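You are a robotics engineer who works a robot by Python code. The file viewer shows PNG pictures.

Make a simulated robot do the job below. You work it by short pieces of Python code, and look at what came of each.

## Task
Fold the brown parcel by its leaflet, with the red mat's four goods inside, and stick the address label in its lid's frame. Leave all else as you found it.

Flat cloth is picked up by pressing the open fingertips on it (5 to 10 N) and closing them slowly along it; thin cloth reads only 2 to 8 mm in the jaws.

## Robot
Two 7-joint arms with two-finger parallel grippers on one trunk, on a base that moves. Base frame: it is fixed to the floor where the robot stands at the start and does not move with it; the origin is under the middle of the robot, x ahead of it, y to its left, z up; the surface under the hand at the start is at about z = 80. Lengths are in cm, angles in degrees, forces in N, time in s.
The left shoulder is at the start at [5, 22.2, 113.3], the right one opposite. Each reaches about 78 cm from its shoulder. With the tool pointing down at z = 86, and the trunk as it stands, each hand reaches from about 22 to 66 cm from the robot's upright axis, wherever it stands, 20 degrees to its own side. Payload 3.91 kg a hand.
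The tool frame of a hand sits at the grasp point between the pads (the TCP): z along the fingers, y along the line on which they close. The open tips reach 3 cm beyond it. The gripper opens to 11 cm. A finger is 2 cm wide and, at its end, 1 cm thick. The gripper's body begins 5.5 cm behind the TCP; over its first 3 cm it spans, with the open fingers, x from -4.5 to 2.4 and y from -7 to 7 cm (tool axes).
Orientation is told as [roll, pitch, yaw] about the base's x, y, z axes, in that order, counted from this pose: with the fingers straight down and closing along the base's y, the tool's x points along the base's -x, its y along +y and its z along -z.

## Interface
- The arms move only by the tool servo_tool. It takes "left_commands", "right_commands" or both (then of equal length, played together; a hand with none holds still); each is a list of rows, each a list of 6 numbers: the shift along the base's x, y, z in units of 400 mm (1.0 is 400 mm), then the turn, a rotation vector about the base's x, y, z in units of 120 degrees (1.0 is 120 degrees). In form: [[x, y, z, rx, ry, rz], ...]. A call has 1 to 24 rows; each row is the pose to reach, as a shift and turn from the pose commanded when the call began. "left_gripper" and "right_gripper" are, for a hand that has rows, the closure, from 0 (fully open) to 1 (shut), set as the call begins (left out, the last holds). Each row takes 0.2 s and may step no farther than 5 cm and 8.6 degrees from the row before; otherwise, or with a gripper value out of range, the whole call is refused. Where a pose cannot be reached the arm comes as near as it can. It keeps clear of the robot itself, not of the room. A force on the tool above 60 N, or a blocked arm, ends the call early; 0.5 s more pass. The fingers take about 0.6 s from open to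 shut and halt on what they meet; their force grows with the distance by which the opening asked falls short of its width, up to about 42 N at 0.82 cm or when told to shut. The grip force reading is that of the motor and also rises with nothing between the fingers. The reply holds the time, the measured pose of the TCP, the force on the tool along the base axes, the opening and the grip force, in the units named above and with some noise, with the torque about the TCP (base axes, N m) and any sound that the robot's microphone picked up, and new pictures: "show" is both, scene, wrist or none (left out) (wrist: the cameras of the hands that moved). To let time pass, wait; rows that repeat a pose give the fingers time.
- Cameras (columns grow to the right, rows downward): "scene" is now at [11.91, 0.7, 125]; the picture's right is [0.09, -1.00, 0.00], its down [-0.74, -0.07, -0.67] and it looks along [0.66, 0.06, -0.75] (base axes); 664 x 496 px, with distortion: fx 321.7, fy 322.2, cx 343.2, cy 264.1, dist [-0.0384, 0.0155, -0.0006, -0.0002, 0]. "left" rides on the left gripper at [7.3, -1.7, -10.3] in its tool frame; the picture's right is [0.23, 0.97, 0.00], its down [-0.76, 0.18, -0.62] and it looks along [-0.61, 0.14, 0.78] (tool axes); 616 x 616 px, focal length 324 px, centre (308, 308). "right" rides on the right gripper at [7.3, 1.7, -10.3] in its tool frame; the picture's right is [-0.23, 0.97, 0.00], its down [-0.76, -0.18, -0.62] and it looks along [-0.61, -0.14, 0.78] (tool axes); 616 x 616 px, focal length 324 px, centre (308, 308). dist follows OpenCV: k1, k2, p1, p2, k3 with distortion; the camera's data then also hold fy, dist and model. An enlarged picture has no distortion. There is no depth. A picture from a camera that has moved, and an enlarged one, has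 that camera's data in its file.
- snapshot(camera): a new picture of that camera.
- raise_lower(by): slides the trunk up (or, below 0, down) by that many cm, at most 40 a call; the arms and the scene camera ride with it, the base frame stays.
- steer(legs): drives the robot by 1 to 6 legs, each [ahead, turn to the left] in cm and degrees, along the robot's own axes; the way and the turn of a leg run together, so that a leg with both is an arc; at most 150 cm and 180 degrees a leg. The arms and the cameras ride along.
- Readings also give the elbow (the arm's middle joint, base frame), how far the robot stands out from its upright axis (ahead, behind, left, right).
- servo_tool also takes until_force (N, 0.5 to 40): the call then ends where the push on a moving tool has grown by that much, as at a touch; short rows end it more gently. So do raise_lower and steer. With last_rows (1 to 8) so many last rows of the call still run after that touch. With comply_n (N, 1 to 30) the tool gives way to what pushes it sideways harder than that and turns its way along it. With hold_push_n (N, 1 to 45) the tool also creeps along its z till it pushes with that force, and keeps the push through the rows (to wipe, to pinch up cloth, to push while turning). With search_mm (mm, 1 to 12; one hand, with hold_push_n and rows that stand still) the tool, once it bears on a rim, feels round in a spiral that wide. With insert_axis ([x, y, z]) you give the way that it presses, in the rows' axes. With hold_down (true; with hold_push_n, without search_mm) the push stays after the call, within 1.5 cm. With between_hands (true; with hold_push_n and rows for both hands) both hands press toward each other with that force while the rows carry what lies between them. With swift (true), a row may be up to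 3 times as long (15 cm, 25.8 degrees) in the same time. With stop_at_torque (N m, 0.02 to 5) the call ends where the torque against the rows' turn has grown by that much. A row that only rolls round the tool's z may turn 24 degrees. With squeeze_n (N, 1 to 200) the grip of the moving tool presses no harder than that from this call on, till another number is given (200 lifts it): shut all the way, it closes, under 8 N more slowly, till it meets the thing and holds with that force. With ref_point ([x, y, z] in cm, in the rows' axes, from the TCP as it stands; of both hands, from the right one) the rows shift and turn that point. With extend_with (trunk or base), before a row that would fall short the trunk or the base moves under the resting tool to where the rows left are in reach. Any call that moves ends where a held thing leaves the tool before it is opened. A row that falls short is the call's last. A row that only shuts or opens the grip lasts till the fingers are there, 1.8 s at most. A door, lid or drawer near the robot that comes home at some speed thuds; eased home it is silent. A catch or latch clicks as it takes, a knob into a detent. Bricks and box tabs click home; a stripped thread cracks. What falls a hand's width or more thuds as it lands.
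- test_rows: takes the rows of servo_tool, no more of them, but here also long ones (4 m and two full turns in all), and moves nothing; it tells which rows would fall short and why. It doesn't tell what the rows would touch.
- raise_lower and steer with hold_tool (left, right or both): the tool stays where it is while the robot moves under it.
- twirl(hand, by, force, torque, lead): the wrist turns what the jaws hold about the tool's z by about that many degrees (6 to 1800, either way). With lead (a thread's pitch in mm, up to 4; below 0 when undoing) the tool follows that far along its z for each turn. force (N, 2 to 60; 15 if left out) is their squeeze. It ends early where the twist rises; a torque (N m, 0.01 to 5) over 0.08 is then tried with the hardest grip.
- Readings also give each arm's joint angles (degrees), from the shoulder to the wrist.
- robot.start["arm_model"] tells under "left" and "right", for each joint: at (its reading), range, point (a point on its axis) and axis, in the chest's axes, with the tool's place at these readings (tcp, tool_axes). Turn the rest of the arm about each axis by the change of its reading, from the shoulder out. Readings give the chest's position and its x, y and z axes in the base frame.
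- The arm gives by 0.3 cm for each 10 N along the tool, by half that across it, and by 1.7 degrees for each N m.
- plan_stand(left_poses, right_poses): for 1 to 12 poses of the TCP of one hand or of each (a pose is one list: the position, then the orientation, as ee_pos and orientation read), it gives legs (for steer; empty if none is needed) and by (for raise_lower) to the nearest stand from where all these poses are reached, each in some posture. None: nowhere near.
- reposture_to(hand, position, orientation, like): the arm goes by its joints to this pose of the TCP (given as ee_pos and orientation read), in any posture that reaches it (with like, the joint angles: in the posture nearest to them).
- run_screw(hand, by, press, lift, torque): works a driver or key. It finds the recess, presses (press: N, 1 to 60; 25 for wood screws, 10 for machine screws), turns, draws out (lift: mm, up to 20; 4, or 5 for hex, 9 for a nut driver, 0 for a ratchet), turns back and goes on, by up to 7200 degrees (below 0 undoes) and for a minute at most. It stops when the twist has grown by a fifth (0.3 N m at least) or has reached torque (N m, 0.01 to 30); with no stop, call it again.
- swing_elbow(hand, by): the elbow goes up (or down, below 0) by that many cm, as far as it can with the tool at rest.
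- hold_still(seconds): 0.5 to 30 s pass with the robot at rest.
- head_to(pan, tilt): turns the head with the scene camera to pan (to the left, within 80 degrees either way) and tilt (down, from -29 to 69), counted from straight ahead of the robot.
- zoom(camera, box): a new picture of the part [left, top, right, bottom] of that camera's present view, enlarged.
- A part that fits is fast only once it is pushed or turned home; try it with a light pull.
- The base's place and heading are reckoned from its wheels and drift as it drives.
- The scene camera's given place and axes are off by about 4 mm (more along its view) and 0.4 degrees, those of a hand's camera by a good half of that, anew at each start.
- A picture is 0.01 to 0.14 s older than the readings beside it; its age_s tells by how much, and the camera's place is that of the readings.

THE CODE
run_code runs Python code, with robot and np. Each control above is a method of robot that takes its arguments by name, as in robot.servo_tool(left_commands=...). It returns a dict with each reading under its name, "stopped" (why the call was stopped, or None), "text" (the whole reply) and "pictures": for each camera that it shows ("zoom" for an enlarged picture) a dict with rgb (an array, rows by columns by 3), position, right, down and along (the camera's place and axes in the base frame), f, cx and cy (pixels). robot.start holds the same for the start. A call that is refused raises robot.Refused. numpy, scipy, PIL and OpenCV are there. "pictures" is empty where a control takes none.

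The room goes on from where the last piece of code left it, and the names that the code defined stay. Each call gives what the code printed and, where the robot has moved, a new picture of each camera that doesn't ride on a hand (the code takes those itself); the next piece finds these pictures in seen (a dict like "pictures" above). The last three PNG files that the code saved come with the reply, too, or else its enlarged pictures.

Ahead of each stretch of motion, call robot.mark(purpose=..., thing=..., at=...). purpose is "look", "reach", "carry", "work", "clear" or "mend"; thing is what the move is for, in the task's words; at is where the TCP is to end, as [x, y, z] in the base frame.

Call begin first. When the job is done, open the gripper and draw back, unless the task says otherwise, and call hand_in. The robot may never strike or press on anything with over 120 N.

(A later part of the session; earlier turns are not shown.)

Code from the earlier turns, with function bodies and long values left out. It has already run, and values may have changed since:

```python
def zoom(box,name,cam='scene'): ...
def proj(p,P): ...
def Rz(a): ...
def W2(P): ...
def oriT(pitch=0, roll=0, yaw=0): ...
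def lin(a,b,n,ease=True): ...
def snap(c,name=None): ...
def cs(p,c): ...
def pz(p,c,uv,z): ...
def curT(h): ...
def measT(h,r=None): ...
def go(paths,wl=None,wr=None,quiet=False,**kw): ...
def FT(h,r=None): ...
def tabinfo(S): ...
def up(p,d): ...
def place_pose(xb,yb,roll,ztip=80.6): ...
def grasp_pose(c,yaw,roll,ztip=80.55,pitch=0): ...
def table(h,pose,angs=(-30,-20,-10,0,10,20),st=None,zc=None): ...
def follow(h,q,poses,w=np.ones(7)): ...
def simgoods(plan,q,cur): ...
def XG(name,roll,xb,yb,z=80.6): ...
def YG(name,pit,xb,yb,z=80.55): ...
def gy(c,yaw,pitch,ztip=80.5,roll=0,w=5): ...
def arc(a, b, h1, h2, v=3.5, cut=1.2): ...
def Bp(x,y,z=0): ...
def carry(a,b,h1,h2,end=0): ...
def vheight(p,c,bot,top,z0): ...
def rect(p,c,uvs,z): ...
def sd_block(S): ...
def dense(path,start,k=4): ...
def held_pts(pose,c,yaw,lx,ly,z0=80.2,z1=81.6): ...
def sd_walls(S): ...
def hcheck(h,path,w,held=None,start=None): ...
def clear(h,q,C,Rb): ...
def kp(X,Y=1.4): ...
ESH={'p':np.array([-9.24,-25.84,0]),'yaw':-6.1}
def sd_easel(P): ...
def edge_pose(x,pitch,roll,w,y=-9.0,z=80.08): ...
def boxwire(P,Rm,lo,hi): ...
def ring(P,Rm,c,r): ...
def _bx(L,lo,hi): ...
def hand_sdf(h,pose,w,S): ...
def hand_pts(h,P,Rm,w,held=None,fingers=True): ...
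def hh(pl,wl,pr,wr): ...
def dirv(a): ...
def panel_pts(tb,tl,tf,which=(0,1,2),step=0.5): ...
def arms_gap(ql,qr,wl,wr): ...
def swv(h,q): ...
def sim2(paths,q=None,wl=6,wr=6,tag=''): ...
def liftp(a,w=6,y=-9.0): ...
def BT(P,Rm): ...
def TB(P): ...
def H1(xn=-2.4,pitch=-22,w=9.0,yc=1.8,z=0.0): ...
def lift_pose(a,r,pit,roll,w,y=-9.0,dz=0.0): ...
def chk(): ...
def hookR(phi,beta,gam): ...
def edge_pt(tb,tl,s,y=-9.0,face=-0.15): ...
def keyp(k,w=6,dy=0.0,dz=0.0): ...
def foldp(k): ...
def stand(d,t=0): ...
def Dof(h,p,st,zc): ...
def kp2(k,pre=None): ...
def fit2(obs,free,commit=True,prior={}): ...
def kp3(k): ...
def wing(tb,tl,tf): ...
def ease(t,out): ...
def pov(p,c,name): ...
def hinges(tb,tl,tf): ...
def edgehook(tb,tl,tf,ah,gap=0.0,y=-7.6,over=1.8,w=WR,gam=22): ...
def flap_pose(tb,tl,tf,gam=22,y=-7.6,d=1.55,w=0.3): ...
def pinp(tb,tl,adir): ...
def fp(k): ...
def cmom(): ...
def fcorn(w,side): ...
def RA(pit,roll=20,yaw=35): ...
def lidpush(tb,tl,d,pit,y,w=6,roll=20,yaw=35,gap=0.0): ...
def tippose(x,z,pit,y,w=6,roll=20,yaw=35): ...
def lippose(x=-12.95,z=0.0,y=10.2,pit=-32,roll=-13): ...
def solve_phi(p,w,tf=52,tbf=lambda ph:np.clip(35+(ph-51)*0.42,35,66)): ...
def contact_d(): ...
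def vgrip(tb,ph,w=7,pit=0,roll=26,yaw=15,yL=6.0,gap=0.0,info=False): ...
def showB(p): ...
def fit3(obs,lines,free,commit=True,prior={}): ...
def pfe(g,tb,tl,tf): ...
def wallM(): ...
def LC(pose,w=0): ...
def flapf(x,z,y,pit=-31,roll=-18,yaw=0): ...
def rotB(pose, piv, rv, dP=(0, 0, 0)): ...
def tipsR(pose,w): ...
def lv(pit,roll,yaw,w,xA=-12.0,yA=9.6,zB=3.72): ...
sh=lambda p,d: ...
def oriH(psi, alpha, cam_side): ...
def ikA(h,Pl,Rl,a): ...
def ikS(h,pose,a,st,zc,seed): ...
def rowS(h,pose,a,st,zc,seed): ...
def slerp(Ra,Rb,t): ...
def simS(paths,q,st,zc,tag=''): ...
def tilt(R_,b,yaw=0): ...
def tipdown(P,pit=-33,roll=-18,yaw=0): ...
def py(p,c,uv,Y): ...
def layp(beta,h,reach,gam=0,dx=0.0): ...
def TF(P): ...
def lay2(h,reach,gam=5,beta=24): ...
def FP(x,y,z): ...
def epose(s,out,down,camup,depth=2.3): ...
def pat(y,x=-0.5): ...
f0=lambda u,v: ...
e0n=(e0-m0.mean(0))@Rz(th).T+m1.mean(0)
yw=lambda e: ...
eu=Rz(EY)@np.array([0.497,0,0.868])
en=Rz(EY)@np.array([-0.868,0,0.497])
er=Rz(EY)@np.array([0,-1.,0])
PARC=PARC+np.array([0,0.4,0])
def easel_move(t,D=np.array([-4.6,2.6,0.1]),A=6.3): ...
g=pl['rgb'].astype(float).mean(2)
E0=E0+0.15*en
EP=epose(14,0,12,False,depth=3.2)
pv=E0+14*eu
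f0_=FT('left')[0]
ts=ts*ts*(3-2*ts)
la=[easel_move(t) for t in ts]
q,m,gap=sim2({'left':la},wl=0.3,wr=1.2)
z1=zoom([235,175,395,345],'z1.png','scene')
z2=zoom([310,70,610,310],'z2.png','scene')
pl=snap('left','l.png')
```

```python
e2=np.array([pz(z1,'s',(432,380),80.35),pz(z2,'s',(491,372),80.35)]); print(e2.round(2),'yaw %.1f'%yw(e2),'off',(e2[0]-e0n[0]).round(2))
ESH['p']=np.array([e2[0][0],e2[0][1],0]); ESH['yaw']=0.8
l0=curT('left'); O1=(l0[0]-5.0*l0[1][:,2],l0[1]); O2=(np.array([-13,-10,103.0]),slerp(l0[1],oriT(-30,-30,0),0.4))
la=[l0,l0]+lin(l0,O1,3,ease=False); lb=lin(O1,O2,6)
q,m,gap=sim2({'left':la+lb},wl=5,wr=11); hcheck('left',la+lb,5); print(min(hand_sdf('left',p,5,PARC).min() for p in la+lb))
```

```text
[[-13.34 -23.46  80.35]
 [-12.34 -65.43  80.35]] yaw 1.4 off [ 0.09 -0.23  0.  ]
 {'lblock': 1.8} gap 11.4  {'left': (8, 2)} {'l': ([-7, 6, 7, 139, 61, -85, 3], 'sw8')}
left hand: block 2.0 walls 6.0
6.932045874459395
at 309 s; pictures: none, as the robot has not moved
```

```python
eu2=Rz(6.3)@eu
O1=(l0[0]-5.0*l0[1][:,2]+1.8*eu2,l0[1]); O2=(np.array([-8,-11,104.0]),slerp(l0[1],oriT(-30,-30,0),0.3))
la=[l0,l0]+lin(l0,O1,3,ease=False)+lin(O1,O2,5,ease=False)
q,m,gap=sim2({'left':la},wl=8,wr=11); b,_=hcheck('left',la,8); assert b>1.5 and m['lblock']>1.5 and gap>3
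print(min(hand_sdf('left',p,8,PARC).min() for p in la))
robot.mark(purpose='clear',thing="the leaflet's easel",at=list(W2(O2[0])))
r=go({'left':la,'right':[curT('right')]},wl=8,wr=8,squeeze_n=200)
zf=zoom([110,205,270,335],'zf.png','scene'); pl=snap('left','l.png')
```

```text
{'lblock': 2.7} gap 10.0  {'left': (8, 2)} {'l': ([5, 9, 7, 126, 69, -85, -3], 'sw8')}
left hand: block 3.1 walls 5.4
6.932045874459395
left T [ -8.26 -11.05 104.17] o [-60.0, -46.4, -50.8] F [-0.7 -0.1  0.6] w 8.01 g 0.1 q [5.0, 8.0, 7.0, 126.0, 68.0, -86.0, -3.0] elb [-34.  12.  93.]
right T [-22.54 -33.67  94.87] o [69.8, -12.7, -84.5] F [ 1.  -0.1 -0.3] w 7.98 g 0.1 q [-26.0, 28.0, 2.0, 130.0, 78.0, -50.0, 21.0] elb [-65. -44.  97.]
stopped None t 312.0 []
at 312 s; pictures: scene, zf.png, l.png
```

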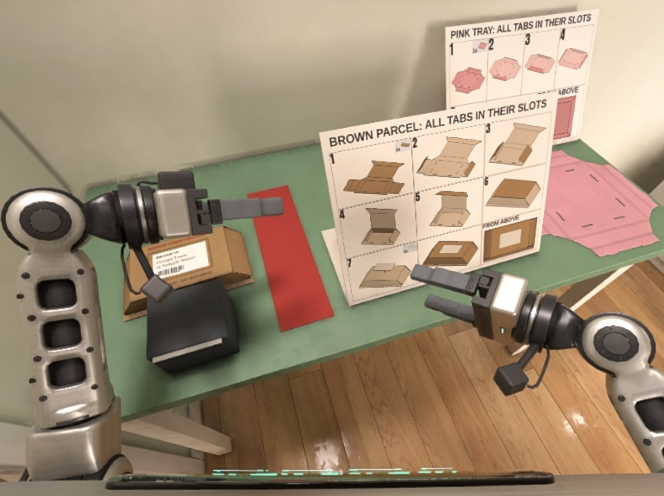

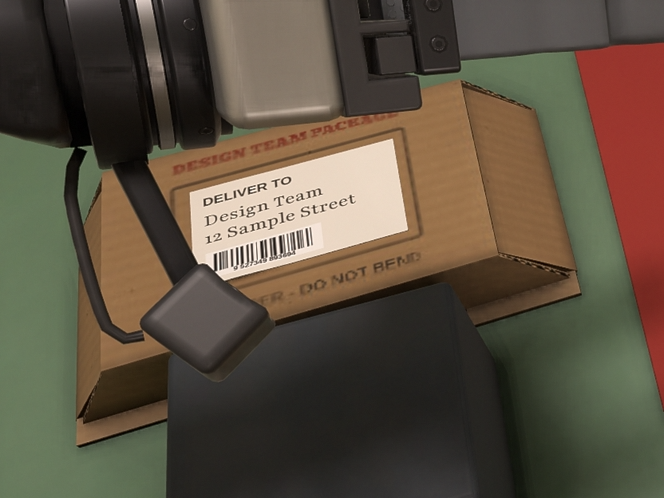

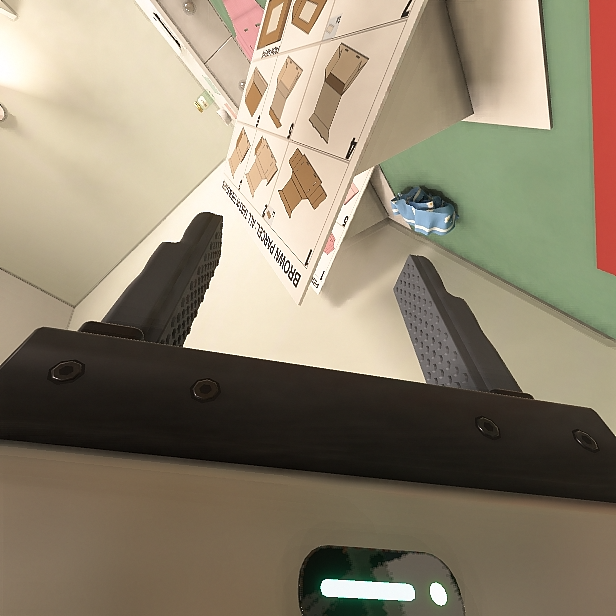

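```python
lab=np.array([pz(zf,'s',uv,84.15) for uv in [(190,192),(392,139),(409,230)]]); fr=np.array([pz(zf,'s',uv,84.12) for uv in [(171,187),(402,127),(422,237)]])
ey=(fr[0]-fr[1]); ey/=np.linalg.norm(ey); ex=np.array([ey[1],-ey[0],0])
print('left %.2f back %.2f / %.2f right %.2f / %.2f front %.2f'%((fr[0]-lab[0])@ey,(fr[0]-lab[0])@ex,(fr[1]-lab[1])@ex,(lab[1]-fr[1])@ey,(lab[2]-fr[2])@ey,(lab[2]-fr[2])@ex))
z1=zoom([235,175,395,345],'z1.png','scene'); print('easel FL',pz(z1,'s',(432,380),80.35).round(2),e0n[0].round(2))
```

```text
left 0.90 back 0.69 / 0.67 right 0.57 / 0.54 front 0.62
easel FL [-13.33 -23.47  80.35] [-13.43 -23.23  80.35]
at 312 s; pictures: z1.png
```

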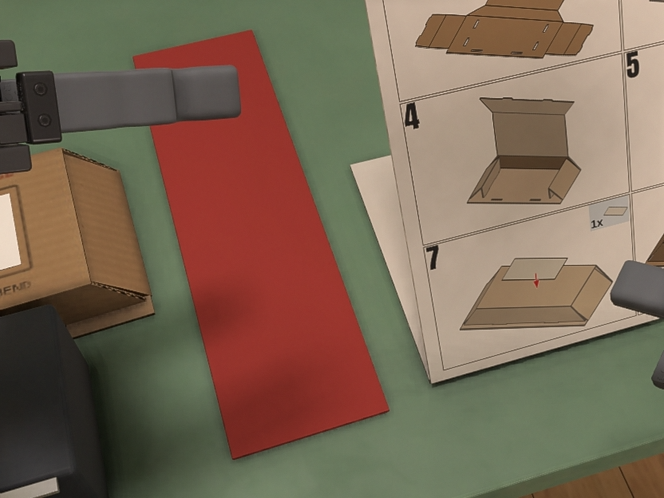

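Request:
hand_in()

```text
Handed in.
```

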